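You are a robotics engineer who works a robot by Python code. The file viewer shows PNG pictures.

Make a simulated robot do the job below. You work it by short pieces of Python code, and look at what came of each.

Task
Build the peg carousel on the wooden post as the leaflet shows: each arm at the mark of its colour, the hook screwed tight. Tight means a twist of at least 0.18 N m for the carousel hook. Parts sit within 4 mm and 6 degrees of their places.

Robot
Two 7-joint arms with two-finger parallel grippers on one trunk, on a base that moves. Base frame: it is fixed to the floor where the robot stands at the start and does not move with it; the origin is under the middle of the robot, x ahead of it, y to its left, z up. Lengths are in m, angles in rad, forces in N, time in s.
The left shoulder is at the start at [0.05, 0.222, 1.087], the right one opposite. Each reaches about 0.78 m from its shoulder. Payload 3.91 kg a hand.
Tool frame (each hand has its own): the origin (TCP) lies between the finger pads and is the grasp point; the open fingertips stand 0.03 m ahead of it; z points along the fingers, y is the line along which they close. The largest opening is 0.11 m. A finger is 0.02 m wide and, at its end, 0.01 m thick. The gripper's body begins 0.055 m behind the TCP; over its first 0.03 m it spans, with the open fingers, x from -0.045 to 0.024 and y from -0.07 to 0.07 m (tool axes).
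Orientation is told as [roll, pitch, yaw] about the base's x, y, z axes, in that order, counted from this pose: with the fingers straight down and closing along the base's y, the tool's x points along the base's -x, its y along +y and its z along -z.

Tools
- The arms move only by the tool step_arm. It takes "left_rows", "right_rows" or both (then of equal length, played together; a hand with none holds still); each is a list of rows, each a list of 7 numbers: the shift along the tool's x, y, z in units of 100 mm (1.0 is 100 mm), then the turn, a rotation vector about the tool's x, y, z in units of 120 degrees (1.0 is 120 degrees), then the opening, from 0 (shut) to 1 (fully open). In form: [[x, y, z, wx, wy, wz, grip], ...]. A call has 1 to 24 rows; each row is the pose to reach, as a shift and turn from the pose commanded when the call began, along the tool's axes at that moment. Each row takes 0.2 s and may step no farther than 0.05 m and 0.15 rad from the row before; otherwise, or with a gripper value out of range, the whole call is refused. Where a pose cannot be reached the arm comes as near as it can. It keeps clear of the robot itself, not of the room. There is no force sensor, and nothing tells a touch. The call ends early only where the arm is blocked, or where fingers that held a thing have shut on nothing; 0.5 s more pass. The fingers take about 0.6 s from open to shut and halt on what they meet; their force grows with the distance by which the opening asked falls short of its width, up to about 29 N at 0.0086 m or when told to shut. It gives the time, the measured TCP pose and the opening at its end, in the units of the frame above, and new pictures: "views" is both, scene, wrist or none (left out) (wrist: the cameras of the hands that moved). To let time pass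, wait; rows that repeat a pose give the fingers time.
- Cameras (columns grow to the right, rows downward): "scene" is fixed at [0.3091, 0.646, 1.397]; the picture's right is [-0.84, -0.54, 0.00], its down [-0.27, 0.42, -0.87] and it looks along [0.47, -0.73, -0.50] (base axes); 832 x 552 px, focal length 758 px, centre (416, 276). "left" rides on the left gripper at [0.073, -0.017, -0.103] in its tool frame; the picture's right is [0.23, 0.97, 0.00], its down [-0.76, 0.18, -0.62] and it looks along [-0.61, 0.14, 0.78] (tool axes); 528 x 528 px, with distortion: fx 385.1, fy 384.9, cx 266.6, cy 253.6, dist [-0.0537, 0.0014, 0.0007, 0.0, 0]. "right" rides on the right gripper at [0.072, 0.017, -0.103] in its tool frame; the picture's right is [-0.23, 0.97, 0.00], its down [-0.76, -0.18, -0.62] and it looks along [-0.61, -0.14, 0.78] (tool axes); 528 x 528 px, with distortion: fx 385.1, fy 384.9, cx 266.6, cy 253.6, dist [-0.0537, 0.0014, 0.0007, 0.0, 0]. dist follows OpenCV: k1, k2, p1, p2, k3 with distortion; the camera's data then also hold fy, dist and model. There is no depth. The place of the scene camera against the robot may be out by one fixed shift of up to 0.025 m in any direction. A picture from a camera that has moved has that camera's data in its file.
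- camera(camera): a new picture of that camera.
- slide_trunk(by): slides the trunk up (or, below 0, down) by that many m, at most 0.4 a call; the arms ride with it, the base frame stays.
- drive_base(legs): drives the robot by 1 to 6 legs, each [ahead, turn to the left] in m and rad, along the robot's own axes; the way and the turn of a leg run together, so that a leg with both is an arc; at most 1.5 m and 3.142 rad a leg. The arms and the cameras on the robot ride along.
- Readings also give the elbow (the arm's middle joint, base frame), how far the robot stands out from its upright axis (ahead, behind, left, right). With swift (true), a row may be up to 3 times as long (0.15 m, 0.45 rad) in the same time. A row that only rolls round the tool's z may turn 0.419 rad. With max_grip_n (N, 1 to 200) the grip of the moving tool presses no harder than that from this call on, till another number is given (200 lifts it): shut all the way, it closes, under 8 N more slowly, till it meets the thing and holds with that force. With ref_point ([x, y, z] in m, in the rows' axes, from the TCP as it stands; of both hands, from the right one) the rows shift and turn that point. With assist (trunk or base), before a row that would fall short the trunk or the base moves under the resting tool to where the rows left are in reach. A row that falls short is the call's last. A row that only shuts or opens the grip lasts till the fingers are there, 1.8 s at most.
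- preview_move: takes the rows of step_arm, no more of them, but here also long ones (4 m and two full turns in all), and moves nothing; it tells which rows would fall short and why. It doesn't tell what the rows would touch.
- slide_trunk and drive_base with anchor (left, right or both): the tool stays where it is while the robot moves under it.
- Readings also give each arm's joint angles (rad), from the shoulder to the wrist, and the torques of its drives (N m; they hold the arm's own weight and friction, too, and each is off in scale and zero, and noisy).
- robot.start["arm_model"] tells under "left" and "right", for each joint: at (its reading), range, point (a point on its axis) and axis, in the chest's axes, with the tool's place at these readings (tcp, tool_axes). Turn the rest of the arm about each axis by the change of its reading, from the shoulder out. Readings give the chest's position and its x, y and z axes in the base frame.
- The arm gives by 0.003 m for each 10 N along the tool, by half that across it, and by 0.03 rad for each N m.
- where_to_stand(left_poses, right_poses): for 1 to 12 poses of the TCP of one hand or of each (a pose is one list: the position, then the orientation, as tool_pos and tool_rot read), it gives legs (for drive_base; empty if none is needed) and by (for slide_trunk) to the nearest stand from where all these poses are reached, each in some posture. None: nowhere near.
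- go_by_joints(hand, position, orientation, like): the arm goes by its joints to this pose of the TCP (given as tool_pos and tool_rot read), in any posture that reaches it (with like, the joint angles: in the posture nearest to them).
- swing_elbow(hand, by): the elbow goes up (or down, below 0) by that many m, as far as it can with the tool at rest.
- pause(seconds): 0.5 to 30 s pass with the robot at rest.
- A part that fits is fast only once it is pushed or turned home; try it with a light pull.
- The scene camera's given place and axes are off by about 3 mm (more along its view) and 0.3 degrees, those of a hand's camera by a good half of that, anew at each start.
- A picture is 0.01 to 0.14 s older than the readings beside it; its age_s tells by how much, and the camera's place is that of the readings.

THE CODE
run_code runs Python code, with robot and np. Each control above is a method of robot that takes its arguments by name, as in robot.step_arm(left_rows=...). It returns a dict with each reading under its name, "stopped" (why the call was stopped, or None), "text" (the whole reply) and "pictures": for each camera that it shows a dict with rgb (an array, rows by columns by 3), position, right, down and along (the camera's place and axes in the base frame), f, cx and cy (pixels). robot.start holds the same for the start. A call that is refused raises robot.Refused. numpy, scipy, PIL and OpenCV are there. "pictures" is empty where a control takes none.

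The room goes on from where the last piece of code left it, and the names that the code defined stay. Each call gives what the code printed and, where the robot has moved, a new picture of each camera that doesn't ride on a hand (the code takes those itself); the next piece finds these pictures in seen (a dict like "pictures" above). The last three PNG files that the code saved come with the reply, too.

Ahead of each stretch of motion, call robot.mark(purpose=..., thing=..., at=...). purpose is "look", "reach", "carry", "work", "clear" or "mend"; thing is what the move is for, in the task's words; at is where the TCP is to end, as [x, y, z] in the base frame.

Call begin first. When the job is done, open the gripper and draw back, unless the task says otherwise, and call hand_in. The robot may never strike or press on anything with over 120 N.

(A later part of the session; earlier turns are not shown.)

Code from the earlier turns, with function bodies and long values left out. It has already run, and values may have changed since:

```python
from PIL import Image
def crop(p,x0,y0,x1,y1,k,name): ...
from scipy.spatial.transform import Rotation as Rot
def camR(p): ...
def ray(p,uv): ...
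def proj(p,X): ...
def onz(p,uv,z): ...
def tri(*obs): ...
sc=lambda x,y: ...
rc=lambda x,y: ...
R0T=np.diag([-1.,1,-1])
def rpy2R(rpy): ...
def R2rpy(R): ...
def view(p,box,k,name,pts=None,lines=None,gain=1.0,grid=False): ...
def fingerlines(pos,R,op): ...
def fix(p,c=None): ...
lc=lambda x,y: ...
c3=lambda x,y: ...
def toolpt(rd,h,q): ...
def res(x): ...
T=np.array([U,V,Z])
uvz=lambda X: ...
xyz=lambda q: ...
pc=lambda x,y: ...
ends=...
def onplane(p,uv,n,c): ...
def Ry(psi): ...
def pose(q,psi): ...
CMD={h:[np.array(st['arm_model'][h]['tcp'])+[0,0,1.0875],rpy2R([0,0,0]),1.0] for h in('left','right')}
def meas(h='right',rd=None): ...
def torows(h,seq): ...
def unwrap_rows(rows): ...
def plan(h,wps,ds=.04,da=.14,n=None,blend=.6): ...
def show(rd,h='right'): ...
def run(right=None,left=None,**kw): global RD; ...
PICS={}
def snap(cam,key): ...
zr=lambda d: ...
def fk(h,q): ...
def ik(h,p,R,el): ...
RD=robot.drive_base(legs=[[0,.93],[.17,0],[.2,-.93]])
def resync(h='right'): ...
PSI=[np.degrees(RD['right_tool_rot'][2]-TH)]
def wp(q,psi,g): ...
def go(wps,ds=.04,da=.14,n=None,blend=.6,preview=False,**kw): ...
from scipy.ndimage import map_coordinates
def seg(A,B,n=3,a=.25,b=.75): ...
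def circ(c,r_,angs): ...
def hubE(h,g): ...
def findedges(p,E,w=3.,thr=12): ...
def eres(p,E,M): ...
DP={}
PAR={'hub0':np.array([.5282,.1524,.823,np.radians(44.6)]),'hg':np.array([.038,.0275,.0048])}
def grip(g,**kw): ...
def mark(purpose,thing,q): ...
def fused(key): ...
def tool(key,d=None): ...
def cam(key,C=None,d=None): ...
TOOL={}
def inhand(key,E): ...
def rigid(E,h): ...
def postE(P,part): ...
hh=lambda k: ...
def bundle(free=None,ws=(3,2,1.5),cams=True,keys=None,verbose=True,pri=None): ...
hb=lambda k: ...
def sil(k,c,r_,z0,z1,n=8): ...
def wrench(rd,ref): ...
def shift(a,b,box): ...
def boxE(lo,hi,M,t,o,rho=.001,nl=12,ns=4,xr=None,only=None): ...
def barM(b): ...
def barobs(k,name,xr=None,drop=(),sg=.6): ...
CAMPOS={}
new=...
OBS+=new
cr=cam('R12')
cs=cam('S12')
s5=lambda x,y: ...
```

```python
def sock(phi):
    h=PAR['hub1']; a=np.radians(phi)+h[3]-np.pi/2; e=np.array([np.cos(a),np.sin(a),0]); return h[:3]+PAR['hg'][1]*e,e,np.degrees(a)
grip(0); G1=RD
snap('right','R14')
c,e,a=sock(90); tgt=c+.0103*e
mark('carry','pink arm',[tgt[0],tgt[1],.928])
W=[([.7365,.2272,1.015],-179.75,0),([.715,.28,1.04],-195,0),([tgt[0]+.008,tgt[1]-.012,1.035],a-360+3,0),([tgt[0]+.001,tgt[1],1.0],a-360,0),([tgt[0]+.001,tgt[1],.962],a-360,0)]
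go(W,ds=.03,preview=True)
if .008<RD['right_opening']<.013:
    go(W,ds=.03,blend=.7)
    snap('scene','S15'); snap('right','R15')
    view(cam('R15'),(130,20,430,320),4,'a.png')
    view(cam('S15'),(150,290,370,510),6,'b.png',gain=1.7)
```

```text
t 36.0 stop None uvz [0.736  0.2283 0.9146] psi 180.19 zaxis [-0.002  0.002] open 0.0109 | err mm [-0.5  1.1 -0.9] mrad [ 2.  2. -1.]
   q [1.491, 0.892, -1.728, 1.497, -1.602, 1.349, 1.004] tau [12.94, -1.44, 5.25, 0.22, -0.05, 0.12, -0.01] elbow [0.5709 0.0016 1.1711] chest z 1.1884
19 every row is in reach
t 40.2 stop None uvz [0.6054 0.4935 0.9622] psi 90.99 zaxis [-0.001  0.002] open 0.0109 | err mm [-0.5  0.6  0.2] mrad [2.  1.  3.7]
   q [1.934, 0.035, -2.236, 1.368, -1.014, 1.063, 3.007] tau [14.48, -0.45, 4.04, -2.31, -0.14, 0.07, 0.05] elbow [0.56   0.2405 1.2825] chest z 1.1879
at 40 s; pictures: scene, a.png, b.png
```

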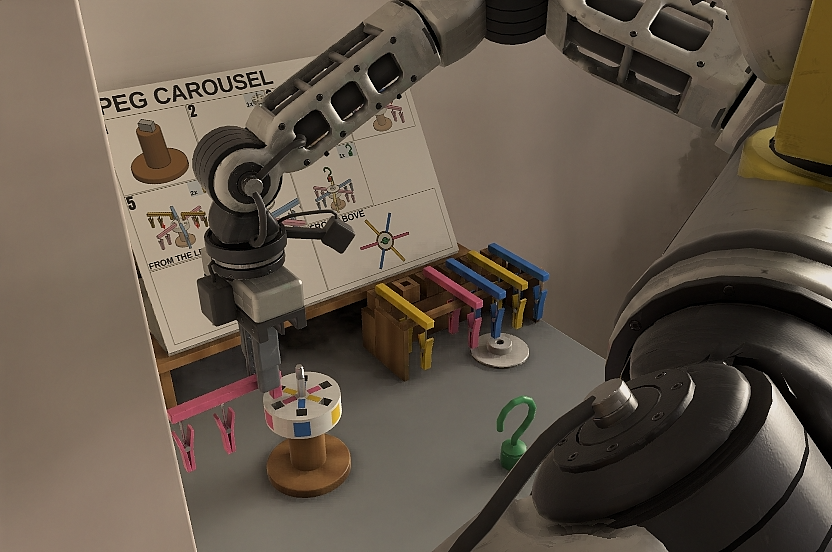

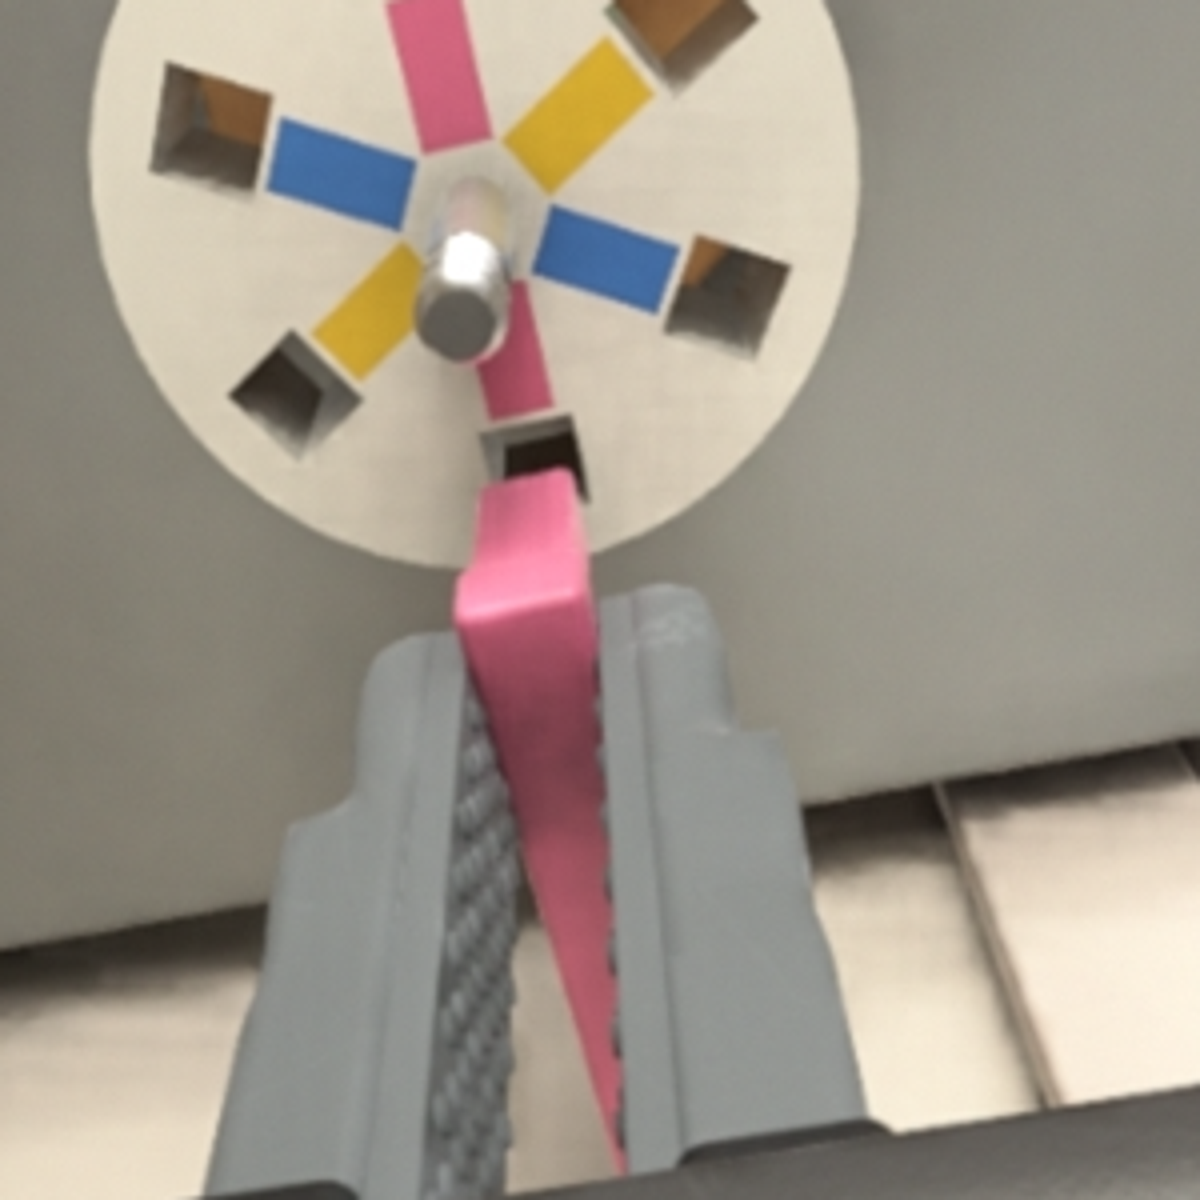

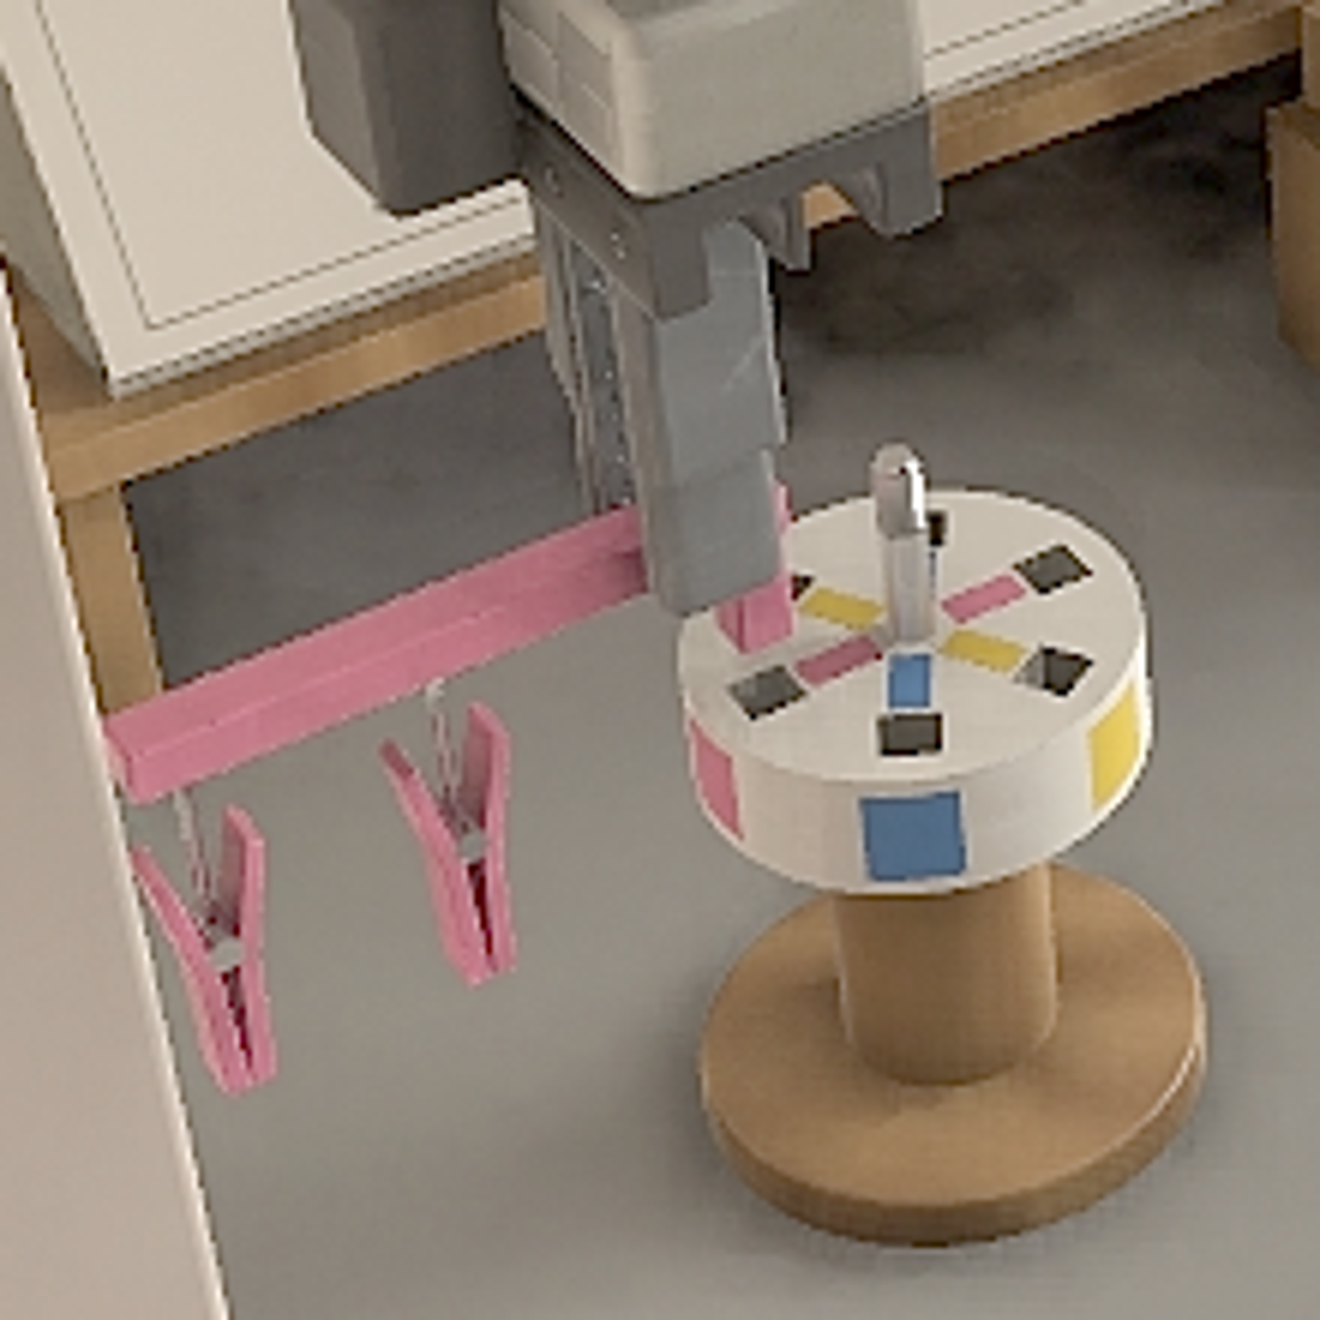

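```python
MT=np.array([[0,0,-1.],[0,1,0],[1,0,0]])  # local x -> hand up
def tenobs(k,tk,name,xr=(.001,.009),sg=.5):
    def g(P,only=None):
        tp,R=TOOL[tk]; M=T@R@R0T; hw=P['tg'][0]
        return boxE([0,-hw,-hw],[.02,hw,hw],M@MT,uvz(tp)+M@P[name][:3],uvz(CAMPOS[k]),rho=.0007,nl=6,ns=6,xr=xr,only=only)
    cam(tk); CAMPOS[k]=cam(k)['position']; ids=[i for i in g(PAR)[1] if i[0]==0 or i[1]==0]
    return [k,lambda P:g(P,ids)[0],sg,None]
def hubmask(k,h):
    """keep only edge points that have the hub's white on one side and no coloured part on the other"""
    p=cam(k); E=hubE(h,PAR['hg']); uv,n,ok=findedges(p,E,2.5,7); d=3.5 if PICS[k]['name']!='scene' else 1.6
    sm=lambda q:np.stack([map_coordinates(p['rgb'][:,:,c].astype(float),[q[:,1],q[:,0]],order=1,mode='nearest') for c in range(3)],1)
    A,B=sm(uv+d*n),sm(uv-d*n); sat=lambda a:(a.max(1)-a.min(1))/(a.max(1)+20)
    hi=np.maximum(A.mean(1),B.mean(1))
    return ok&(sat(A)<.33)&(sat(B)<.33)&(hi>.78*np.percentile(hi[ok],80))
PAR['ten']=np.array([-.0103,0,-.050]); PAR['tg']=np.array([.0045]); PAR['hubn']=PAR['hub1'].copy()
o1=[[k,lambda P:hubE(P['hubn'],P['hg']),.5,hubmask(k,PAR['hubn'])] for k in('S15','R15')]
OBS+=o1; bundle(free=['hubn'],cams='pose',keys=['S15','R15'])
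s6=lambda x,y:(150+x/6-.5,290+y/6-.5); r4=lambda x,y:(130+x/4-.5,20+y/4-.5)
x_,e_=tri((cam('S15'),s6(793,634)),(cam('R15'),r4(570,467))); tp,R=tool('R15'); print((R@R0T).T@(x_-tp),e_)
PAR['ten'][2]=((R@R0T).T@(x_-tp))[2]
o2=[tenobs('S15','R15','ten',xr=(.001,.005)),tenobs('R15','R15','ten',xr=(.001,.014))]; OBS+=o2
bundle(free=['hubn','ten','tg'],cams='pose',keys=['S15','R15'])
def tenpos(k): cam(k); return inhand(k,np.r_[PAR['ten'],1,0,0][None])[0]
print(tenpos('R15'),sock(90))
view(cam('R15'),(210,90,330,200),10,'a.png',pts=xyz(np.vstack([o2[1][1](PAR),o1[1][1](PAR)[o1[1][3]]])[:,:3]))
view(cam('S15'),(250,365,320,425),14,'b.png',pts=xyz(np.vstack([o2[0][1](PAR),o1[0][1](PAR)[o1[0][3]]])[:,:3]),gain=1.7)
```

```text
hubn [0.6059 0.455  0.8972 1.5837] +- [0.0004 0.0002 0.0003 0.0021]
{'R15': [-0.6, -0.8, 0.3, -0.4, 0.2, 0.2]}
[('S15', 68, 0.11), ('R15', 55, 0.08)]
[-0.0144  0.0051 -0.0521] [0.3, 0.3]
hubn [0.6059 0.4551 0.8973 1.5834] +- [0.0004 0.0002 0.0003 0.0022]
ten [-0.01    0.0004 -0.0526] +- [0.0001 0.0001 0.0003]
tg [0.0048] +- [0.]
{'R15': [-0.5, -0.7, 0.4, -0.3, 0.4, 0.0]}
[('S15', 71, 0.11), ('R15', 55, 0.08), ('S15', 24, 0.21), ('R15', 24, 0.17)]
[ 0.6057  0.4829  0.9099 -0.0168  0.9999  0.0018] (array([0.6051, 0.4826, 0.8976]), array([-0.0135,  0.9999,  0.    ]), np.float64(90.77336438114625))
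at 40 s; pictures: a.png, b.png
```

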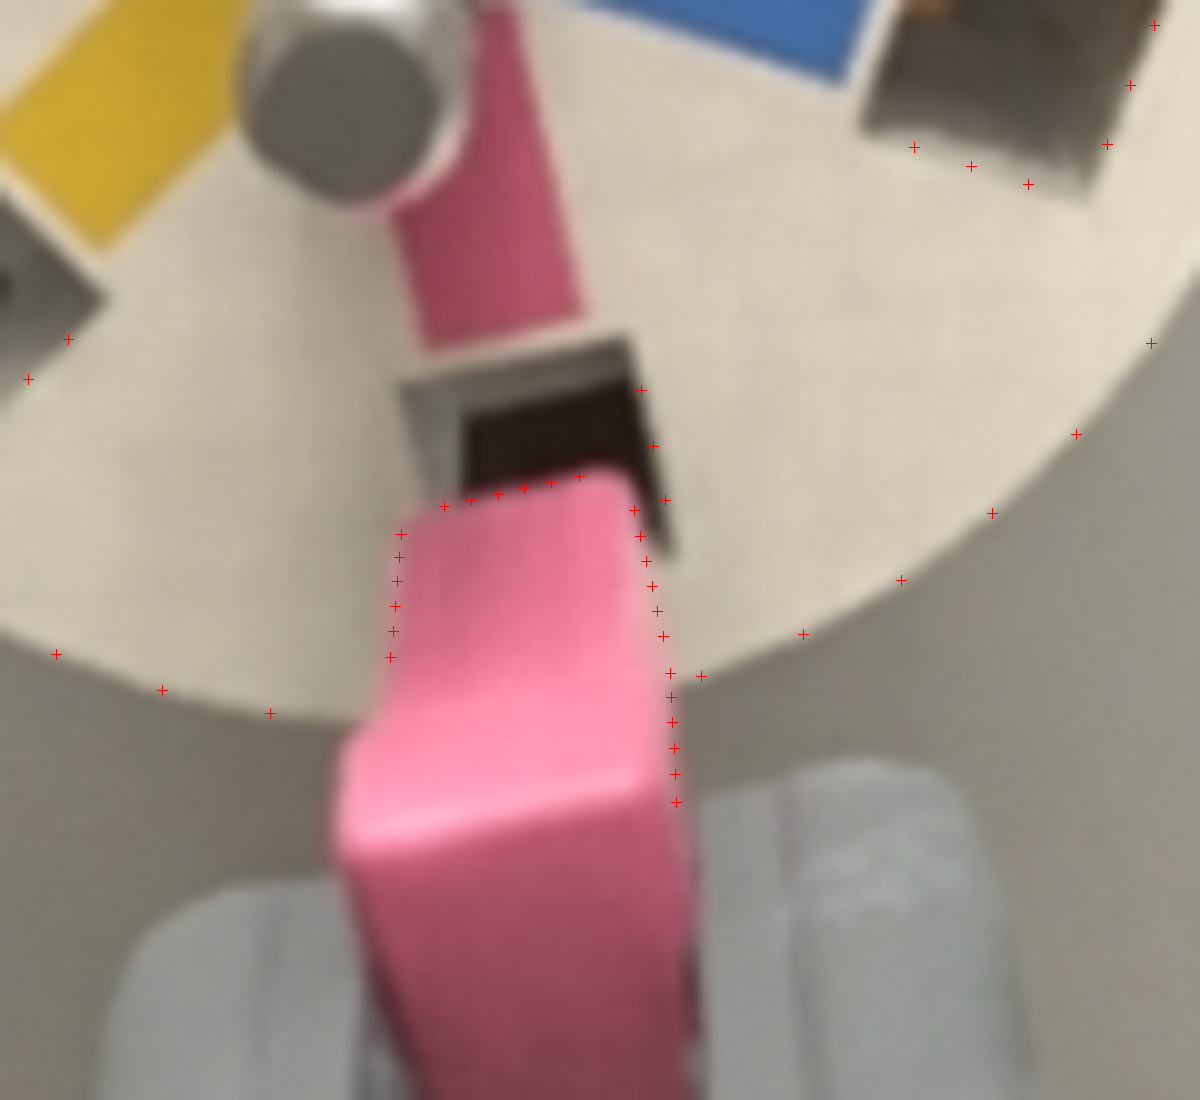

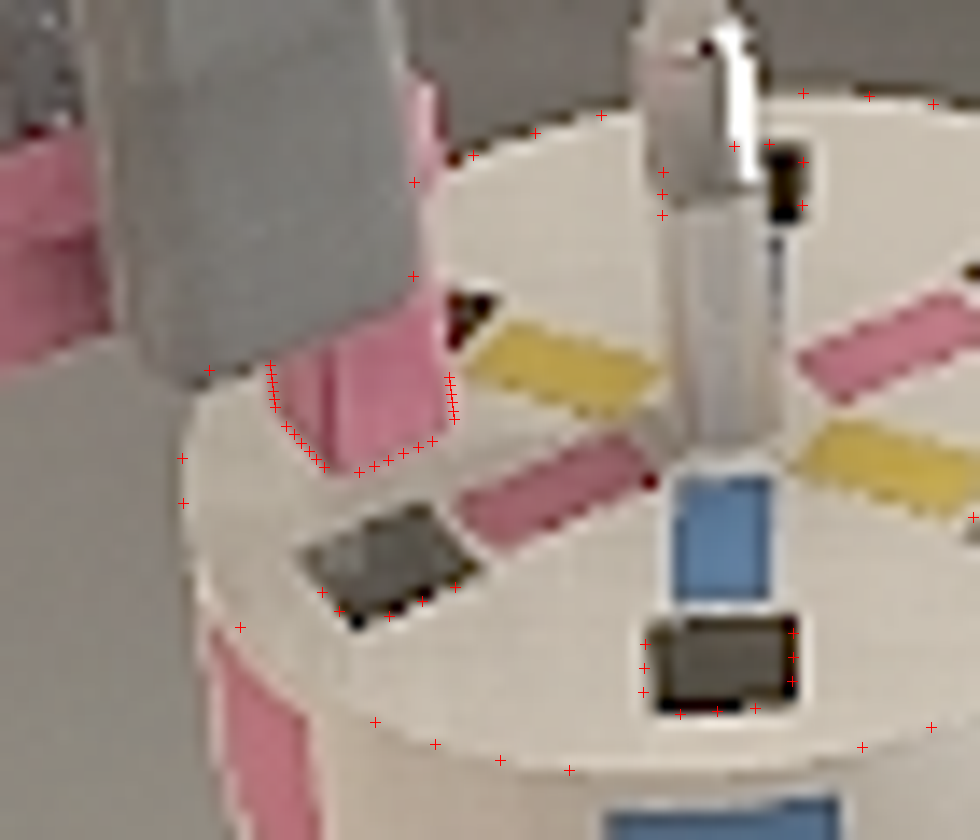

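```python
N=[16]
def pair():
    n=N[0];N[0]+=1; snap('scene','S%d'%n); snap('right','R%d'%n); cam('R%d'%n); return 'S%d'%n,'R%d'%n
def sock(phi,name='hubn'):
    h=PAR[name]; a=np.radians(phi)+h[3]-np.pi/2; e=np.array([np.cos(a),np.sin(a),0]); return h[:3]+PAR['hg'][1]*e,e,np.degrees(a)
def align(phi,scene_ten=True,pic=True,zs=.0004,keys=None):
    global OBS
    ks,kr=keys or pair(); OBS=[o for o in OBS if o[0] not in(ks,kr)]
    h0=PAR['hubn'].copy(); t0=PAR['ten'].copy()
    pri=[lambda P:(P['hubn']-h0)/np.array([.001,.001,.0002,.03]),lambda P:(P['ten']-t0)/np.array([.002,.001,zs])]
    for ws in((4,2.5),(1.5,)):
        OBS=[o for o in OBS if o[0] not in(ks,kr)]
        o1=[[k,lambda P:hubE(P['hubn'],P['hg']),.5,hubmask(k,PAR['hubn'])] for k in(ks,kr)]
        OBS+=o1; bundle(free=['hubn'],cams='pose',keys=[ks,kr],ws=ws,verbose=False,pri=pri)
    o2=[tenobs(ks,kr,'ten',xr=(.001,.005)),tenobs(kr,kr,'ten',xr=(.001,.014))]; OBS+=o2[0 if scene_ten else 1:]
    bundle(free=['hubn','ten'],cams='pose',keys=[ks,kr],verbose=False,pri=pri)
    t=tenpos(kr); c,e,a=sock(phi); da=(np.degrees(np.arctan2(t[4],t[3]))-a+180)%360-180
    print(kr,'hub',PAR['hubn'],'ten',PAR['ten'],'offset mm',((t[:3]-c)*1e3).round(2),'deg %.2f'%da,'DP',(DP[kr]*1e3).round(1))
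    if pic:
        u,v=proj(cam(kr),xyz(c))[0].astype(int); A=view(cam(kr),(u-70,v-70,u+70,v+70),6,'a.png',pts=xyz(np.vstack([o2[1][1](PAR),hubE(PAR['hubn'],PAR['hg'])])[:,:3]))
        u,v=proj(cam(ks),xyz(c))[0].astype(int); B=view(cam(ks),(u-42,v-42,u+42,v+42),10,'a.png',pts=xyz(np.vstack([o2[0][1](PAR),o1[0][1](PAR)[o1[0][3]]])[:,:3]),gain=1.7)
        C_=Image.new('RGB',(1680,840));C_.paste(A,(0,0));C_.paste(B,(840,0));C_.save('a.png')
    return t[:3]-c,da
def here(): return uvz(CMD['right'][0])
q=here()
go([(q+[0,0,-.04],PSI[0],0)],preview=True)
go([(q+[-.0001,-.0002,-.0100],PSI[0],0)],ds=.01)
off,da=align(90)
```

```text
3 every row is in reach
t 41.0 stop None uvz [0.6039 0.4931 0.9513] psi 91.10 zaxis [-0.001  0.002] open 0.0109 | err mm [-1.9  0.4 -0.7] mrad [2.  1.  5.7]
   q [1.913, 0.028, -2.244, 1.363, -1.025, 1.047, 3.011] tau [14.68, -0.47, 4.13, -2.59, -0.13, 0.09, 0.02] elbow [0.5581 0.242  1.2754] chest z 1.1879
R16 hub [0.6057 0.455  0.8973 1.5844] ten [-0.0099  0.0003 -0.0525] offset mm [0.02 0.33 2.62] deg 0.35 DP [ 0.4 -0.9  1.  -0.5 -0.1  0.3]
at 41 s; pictures: scene, a.png
```

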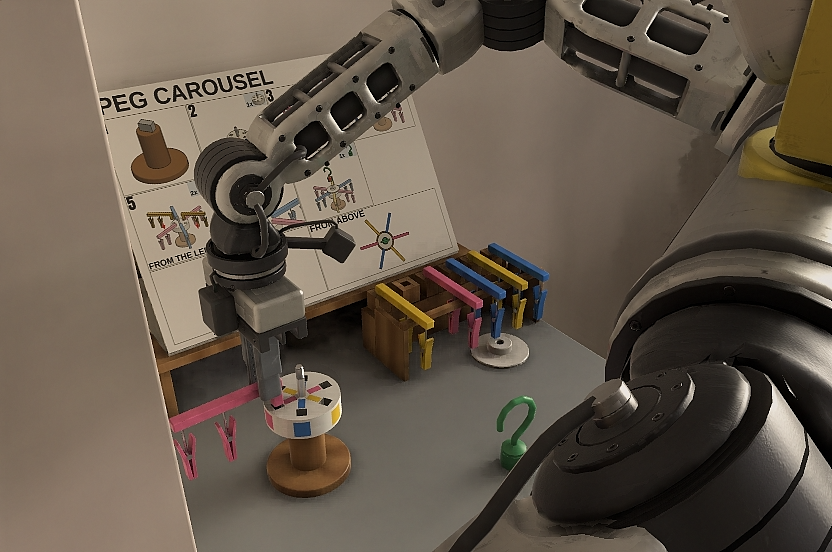

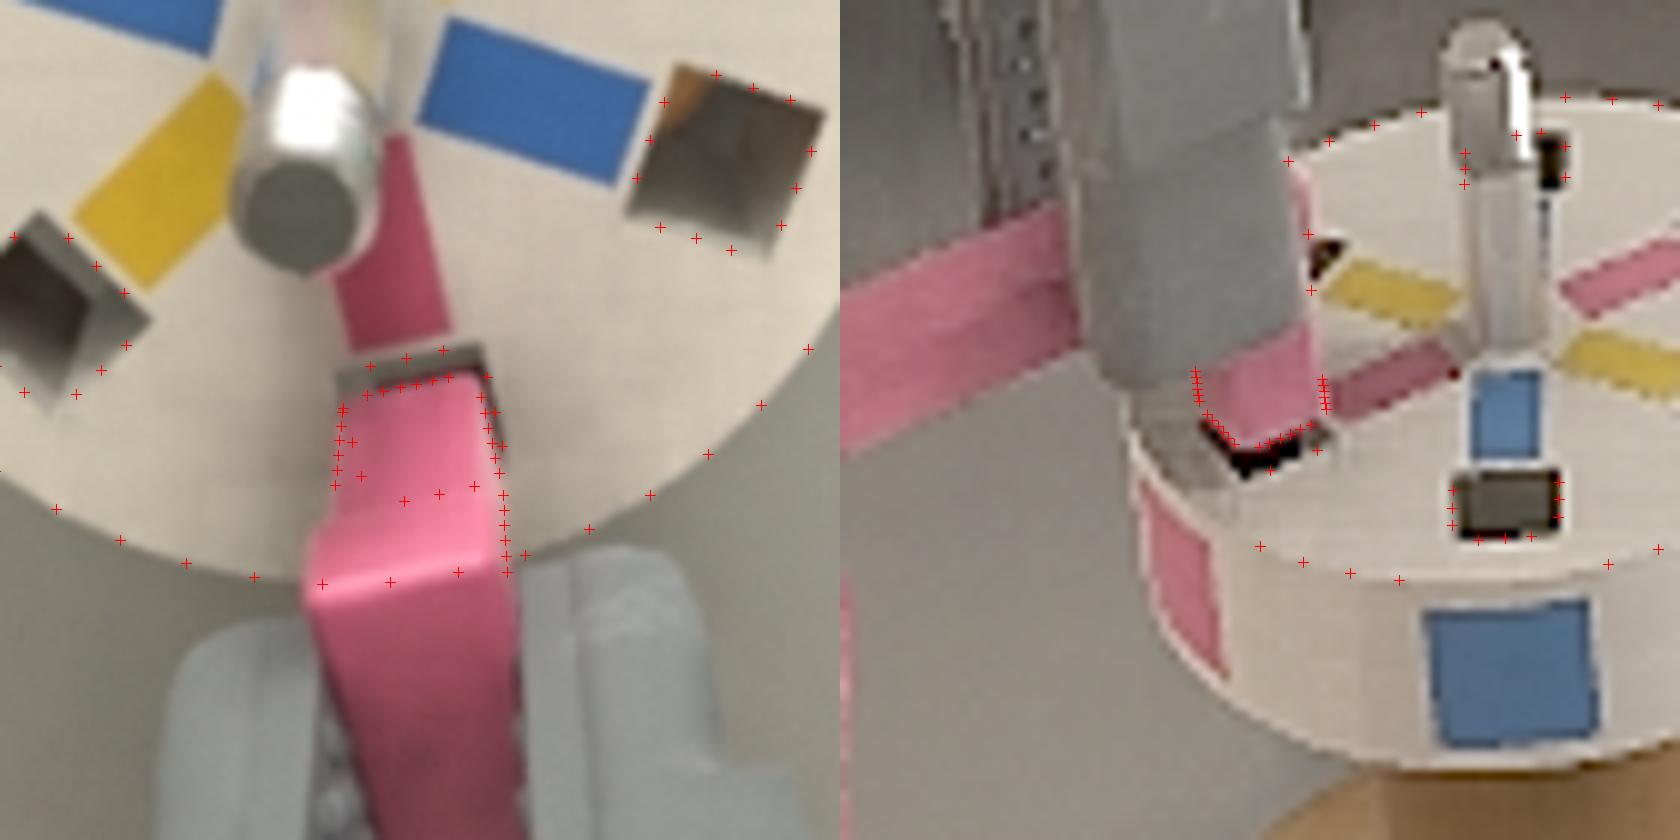

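```python
FREE=RD; q=here()-[off[0],off[1],0]; ZM=q[2]-off[2]
go([(q+[0,0,-.001],PSI[0],0),([q[0],q[1],ZM-.0045],PSI[0],0)],ds=.004); print(wrench(RD,FREE))
if RD['right_tool_pos'][2]-here()[2]<.002:
    go([([q[0],q[1],ZM-.0235],PSI[0],0)],ds=.005); print(wrench(RD,FREE))
ks,kr=pair(); print(shift('R16',kr,(245,160,280,185)))
view(cam(kr),(130,20,430,320),3,'a.png')
view(cam(ks),(150,290,370,510),6,'b.png',gain=1.7)
```

```text
t 42.2 stop None uvz [0.6063 0.4922 0.9445] psi 91.10 zaxis [-0.001  0.002] open 0.0109 | err mm [ 0.5 -0.3 -0.4] mrad [2.  1.  5.7]
   q [1.901, 0.028, -2.253, 1.363, -1.033, 1.035, 3.012] tau [14.27, -0.58, 4.17, -2.9, -0.02, 0.11, -0.03] elbow [0.5647 0.2425 1.2732] chest z 1.1879
(array([-0.9, -1. ,  0.4]), array([ 0.18, -0.31, -0.05]))
t 43.7 stop None uvz [0.6057 0.4923 0.9286] psi 91.10 zaxis [0. 0.] open 0.0109 | err mm [-0.1 -0.2  2.7] mrad [-0.   0.   5.7]
   q [1.878, 0.003, -2.288, 1.346, -1.026, 0.997, 3.007] tau [11.47, -1.02, 2.84, -2.13, -0.05, -0.07, -0.09] elbow [0.5573 0.2499 1.2659] chest z 1.1885
(array([-1.4, -1.6,  7.4]), array([ 0.12, -0.38, -0.1 ]))
(array([0.35, 0.56], dtype=float32), 0.832)
at 44 s; pictures: scene, a.png, b.png
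```

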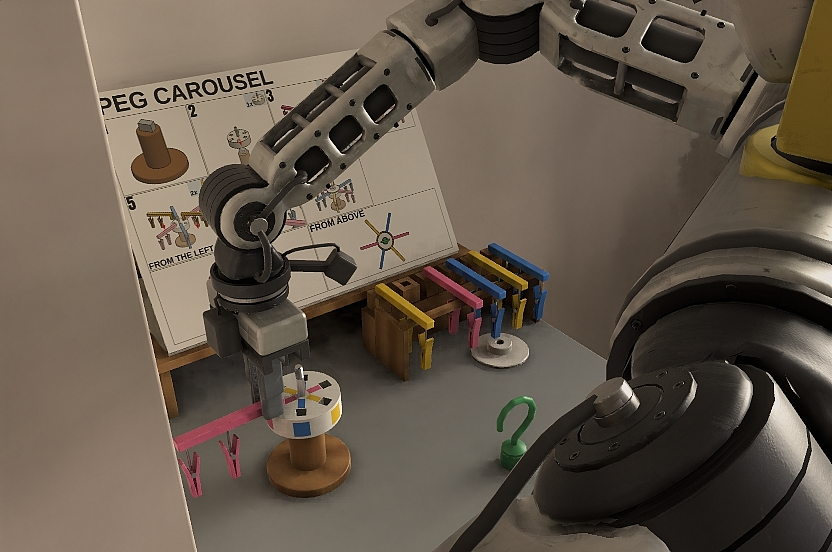

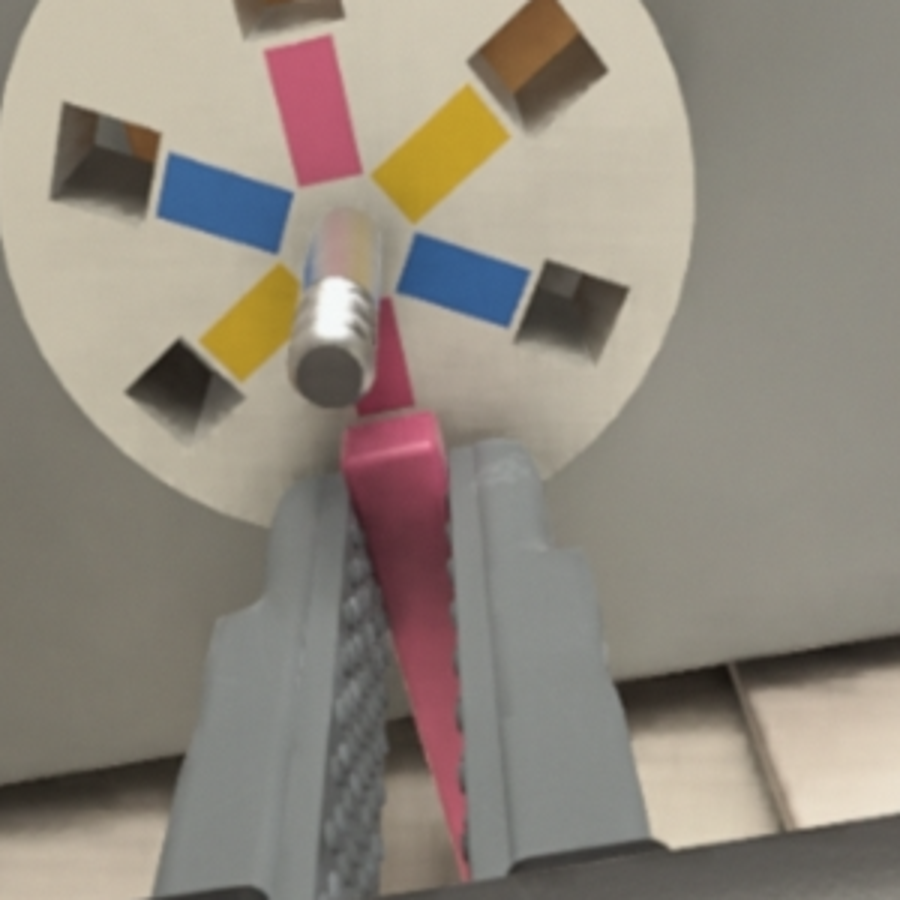

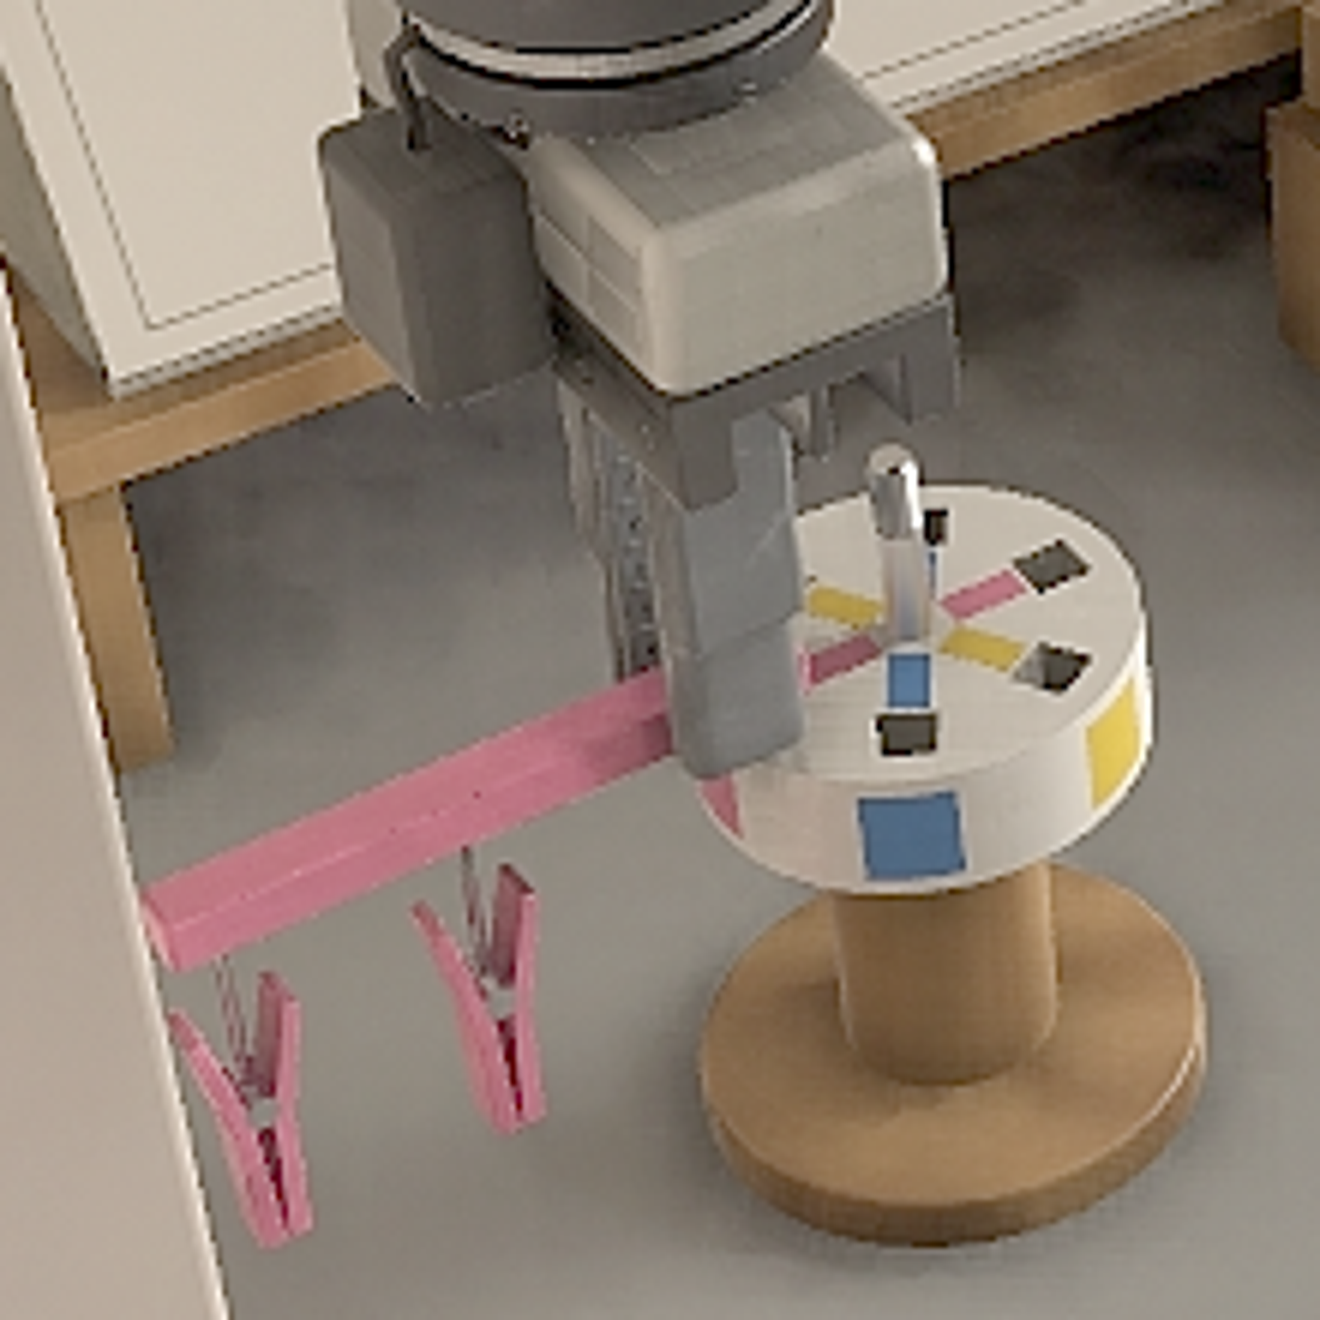

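```python
def hub6E(h): return rigid(hubE([0,0,0,h[3]],PAR['hg']),np.r_[h[:3],h[4],h[5],0])
def seat(phi,keys=None):
    global OBS
    ks,kr=keys or pair(); PAR['hub6']=np.r_[PAR['hubn'],0,0]
    for ws in((4,2.5),(1.5,)):
        OBS=[o for o in OBS if o[0] not in(ks,kr)]
        OBS+=[[k,lambda P:hub6E(P['hub6']),.5,hubmask(k,PAR['hub6'][:4])] for k in(ks,kr)]
        bundle(free=['hub6'],cams='pose',keys=[ks,kr],ws=ws,verbose=False)
    h=PAR['hub6']; M=Rot.from_rotvec([h[4],h[5],0]).as_matrix(); t=M.T@(tenpos(kr)[:3]-h[:3]); a=np.radians(phi)+h[3]-np.pi/2
    print(kr,'hub',h[:3],'deg',np.degrees(h[3:]).round(2),'tenon in hub mm',((t-PAR['hg'][1]*np.array([np.cos(a),np.sin(a),0]))*1e3).round(2),'tcp',uvz(tool(kr)[0]))
    return ks,kr
seat(90,(ks,kr))
mark('work','pink arm',[q[0],q[1],.928])
go([([q[0],q[1],ZM-.0285],PSI[0],0)],ds=.005); print(wrench(RD,FREE)); k1=seat(90)
go([([q[0],q[1],ZM-.019],PSI[0],0)],ds=.007); print(wrench(RD,FREE)); k2=seat(90)
print(shift(kr,k1[1],(245,163,280,185)),shift(kr,k2[1],(245,163,280,185)))
```

```text
R17 hub [0.606  0.4551 0.8976] deg [89.97 -1.16 -0.04] tenon in hub mm [ -0.25   0.28 -20.89] tcp [0.6059 0.4923 0.9286]
t 44.6 stop None uvz [0.6058 0.4927 0.9284] psi 90.99 zaxis [ 0.0001 -0.006 ] open 0.0109 | err mm [-0.   0.3  7.5] mrad [-6.  -0.1  3.7]
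   q [1.873, 0.0, -2.288, 1.335, -1.025, 1.004, 3.004] tau [8.13, -1.32, 1.13, -1.88, -0.59, -0.5, -0.08] elbow [0.5611 0.2548 1.2641] chest z 1.1891
(array([-3.5, -3.8, 16.9]), array([ 0.18, -0.13, -0.1 ]))
R18 hub [0.6058 0.4554 0.8979] deg [89.92 -2.05 -0.02] tenon in hub mm [ -0.25   0.5  -20.91] tcp [0.6058 0.4928 0.9285]
t 45.8 stop None uvz [0.6056 0.4914 0.93  ] psi 91.04 zaxis [-0.0011  0.003 ] open 0.0109 | err mm [-0.1 -1.  -0.4] mrad [3.  1.  4.7]
   q [1.881, 0.007, -2.286, 1.351, -1.026, 0.997, 3.007] tau [14.93, 0.31, 4.06, -2.31, 0.03, 0.18, -0.04] elbow [0.5606 0.2467 1.2668] chest z 1.1889
(array([ 0.3,  2.2, -1.1]), array([-0.34, -0.17, -0.06]))
R19 hub [0.6061 0.4546 0.8972] deg [90.1   0.03 -0.08] tenon in hub mm [ -0.17   0.14 -20.25] tcp [0.6061 0.492  0.9295]
(array([ 0.06, -0.04], dtype=float32), 0.998) (array([ 0.02, -0.  ], dtype=float32), 0.998)
at 46 s; pictures: scene
```

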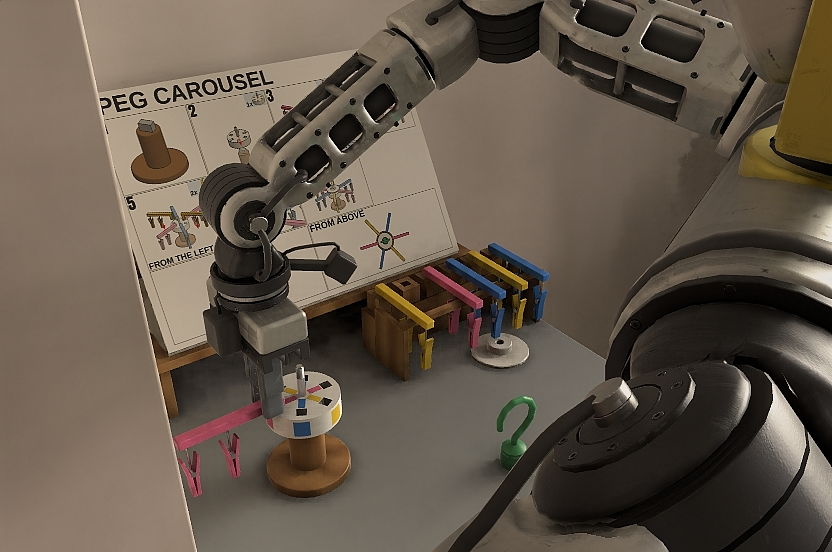

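```python
def hbarobs(k,tk,name,xr,keep,sg=.5):
    def g(P,only=None):
        tp,R=TOOL[tk]; M=T@R@R0T; L,w,h=P['bg']; b=P[name]
        return boxE([0,-w/2,-h],[L,w/2,0],M@barM(b),uvz(tp)+M@b[:3],uvz(CAMPOS[k]),xr=xr,only=only)
    cam(tk); CAMPOS[k]=cam(k)['position']; ids=[i for i in g(PAR)[1] if keep(i)]
    return [k,lambda P:g(P,ids)[0],sg,None]
for n in(16,17,18,19):
    PAR['bh']=np.array([-.0155,.0004,-.0205,0,0])
    o=hbarobs('S%d'%n,'R%d'%n,'bh',(.045,.108),lambda i:i[0]==0 or i[1]==1); OBS.append(o)
    bundle(free=['bh'],cams=False,keys=['S%d'%n],verbose=False,pri=[lambda P:np.array([(P['bh'][1]-.0004)/.00003,P['bh'][3]/.0005])]); print(n,PAR['bh']); OBS.pop()
A=view(cam('R16'),(230,125,300,205),10,'a.png',pts=xyz(inhand('R16',np.array([[-.0153,y,z,1,0,0] for y in(-.0056,.0064) for z in(-.0205,-.0305)]))[:,:3]))
B=view(cam('R18'),(230,125,300,205),10,'a.png');B2=view(cam('R19'),(230,125,300,205),10,'a.png')
C_=Image.new('RGB',(2100,800));C_.paste(A,(0,0));C_.paste(B,(700,0));C_.paste(B2,(1400,0));C_.save('a.png')
```

```text
16 [-0.015   0.0004 -0.0215 -0.      0.003 ]
17 [-0.0147  0.0004 -0.0212  0.      0.0067]
18 [-0.0152  0.0004 -0.0214 -0.      0.0062]
19 [-0.0145  0.0004 -0.0216 -0.      0.0069]
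at 46 s; pictures: none, as the robot has not moved
```

```python
GO=.024/.11
def release(z,g=GO):
    q=here(); seq=plan('right',[wp([q[0],q[1],z],PSI[0],0)],n=2); seq+=[(seq[-1][0],seq[-1][1],g)]; return run(right=seq)
release(ZM-.0222)
def fetch(i,thing,psi=-179.75,zup=.975,dv=-.0005):
    b=PAR['b%d'%i]; g=[b[0]-.0156,b[1]+dv]; q=here()
    mark('reach',thing,g+[.915])
    return go([([q[0],q[1],zup],PSI[0],GO),([g[0]-.012,g[1]+.015,zup-.01],psi+np.sign(PSI[0]-psi)*4,GO),(g+[.94],psi,GO),(g+[.9152],psi,GO)],ds=.035,blend=.6)
fetch(2,'pink arm')
ks,kr=pair()
view(cam(kr),(130,50,450,330),3,'a.png',pts=xyz(barobs(kr,'b2')[1](PAR)[:,:3]))
view(cam(ks),(150,290,370,510),5,'b.png',gain=1.7)
```

```text
t 46.7 stop None uvz [0.6051 0.4915 0.9282] psi 90.41 zaxis [0. 0.] open 0.0239 | err mm [-0.7 -1.   1. ] mrad [ 0.  -0.  -6.3]
   q [1.878, 0.005, -2.29, 1.347, -1.026, 0.993, 3.016] tau [13.32, -1.16, 3.49, -2.54, -0.01, 0.12, -0.06] elbow [0.5592 0.2486 1.2666] chest z 1.189
t 50.2 stop None uvz [0.7373 0.1884 0.915 ] psi 180.37 zaxis [0. 0.] open 0.0239 | err mm [ 0.6 -0.5 -0.2] mrad [0. 0. 2.]
   q [1.775, 0.927, -2.152, 1.531, -1.419, 1.164, 0.923] tau [11.57, -4.73, 4.49, -1.01, -0.18, -0.3, 0.07] elbow [ 0.5641 -0.0113  1.2162] chest z 1.1878
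at 50 s; pictures: scene, a.png, b.png
```

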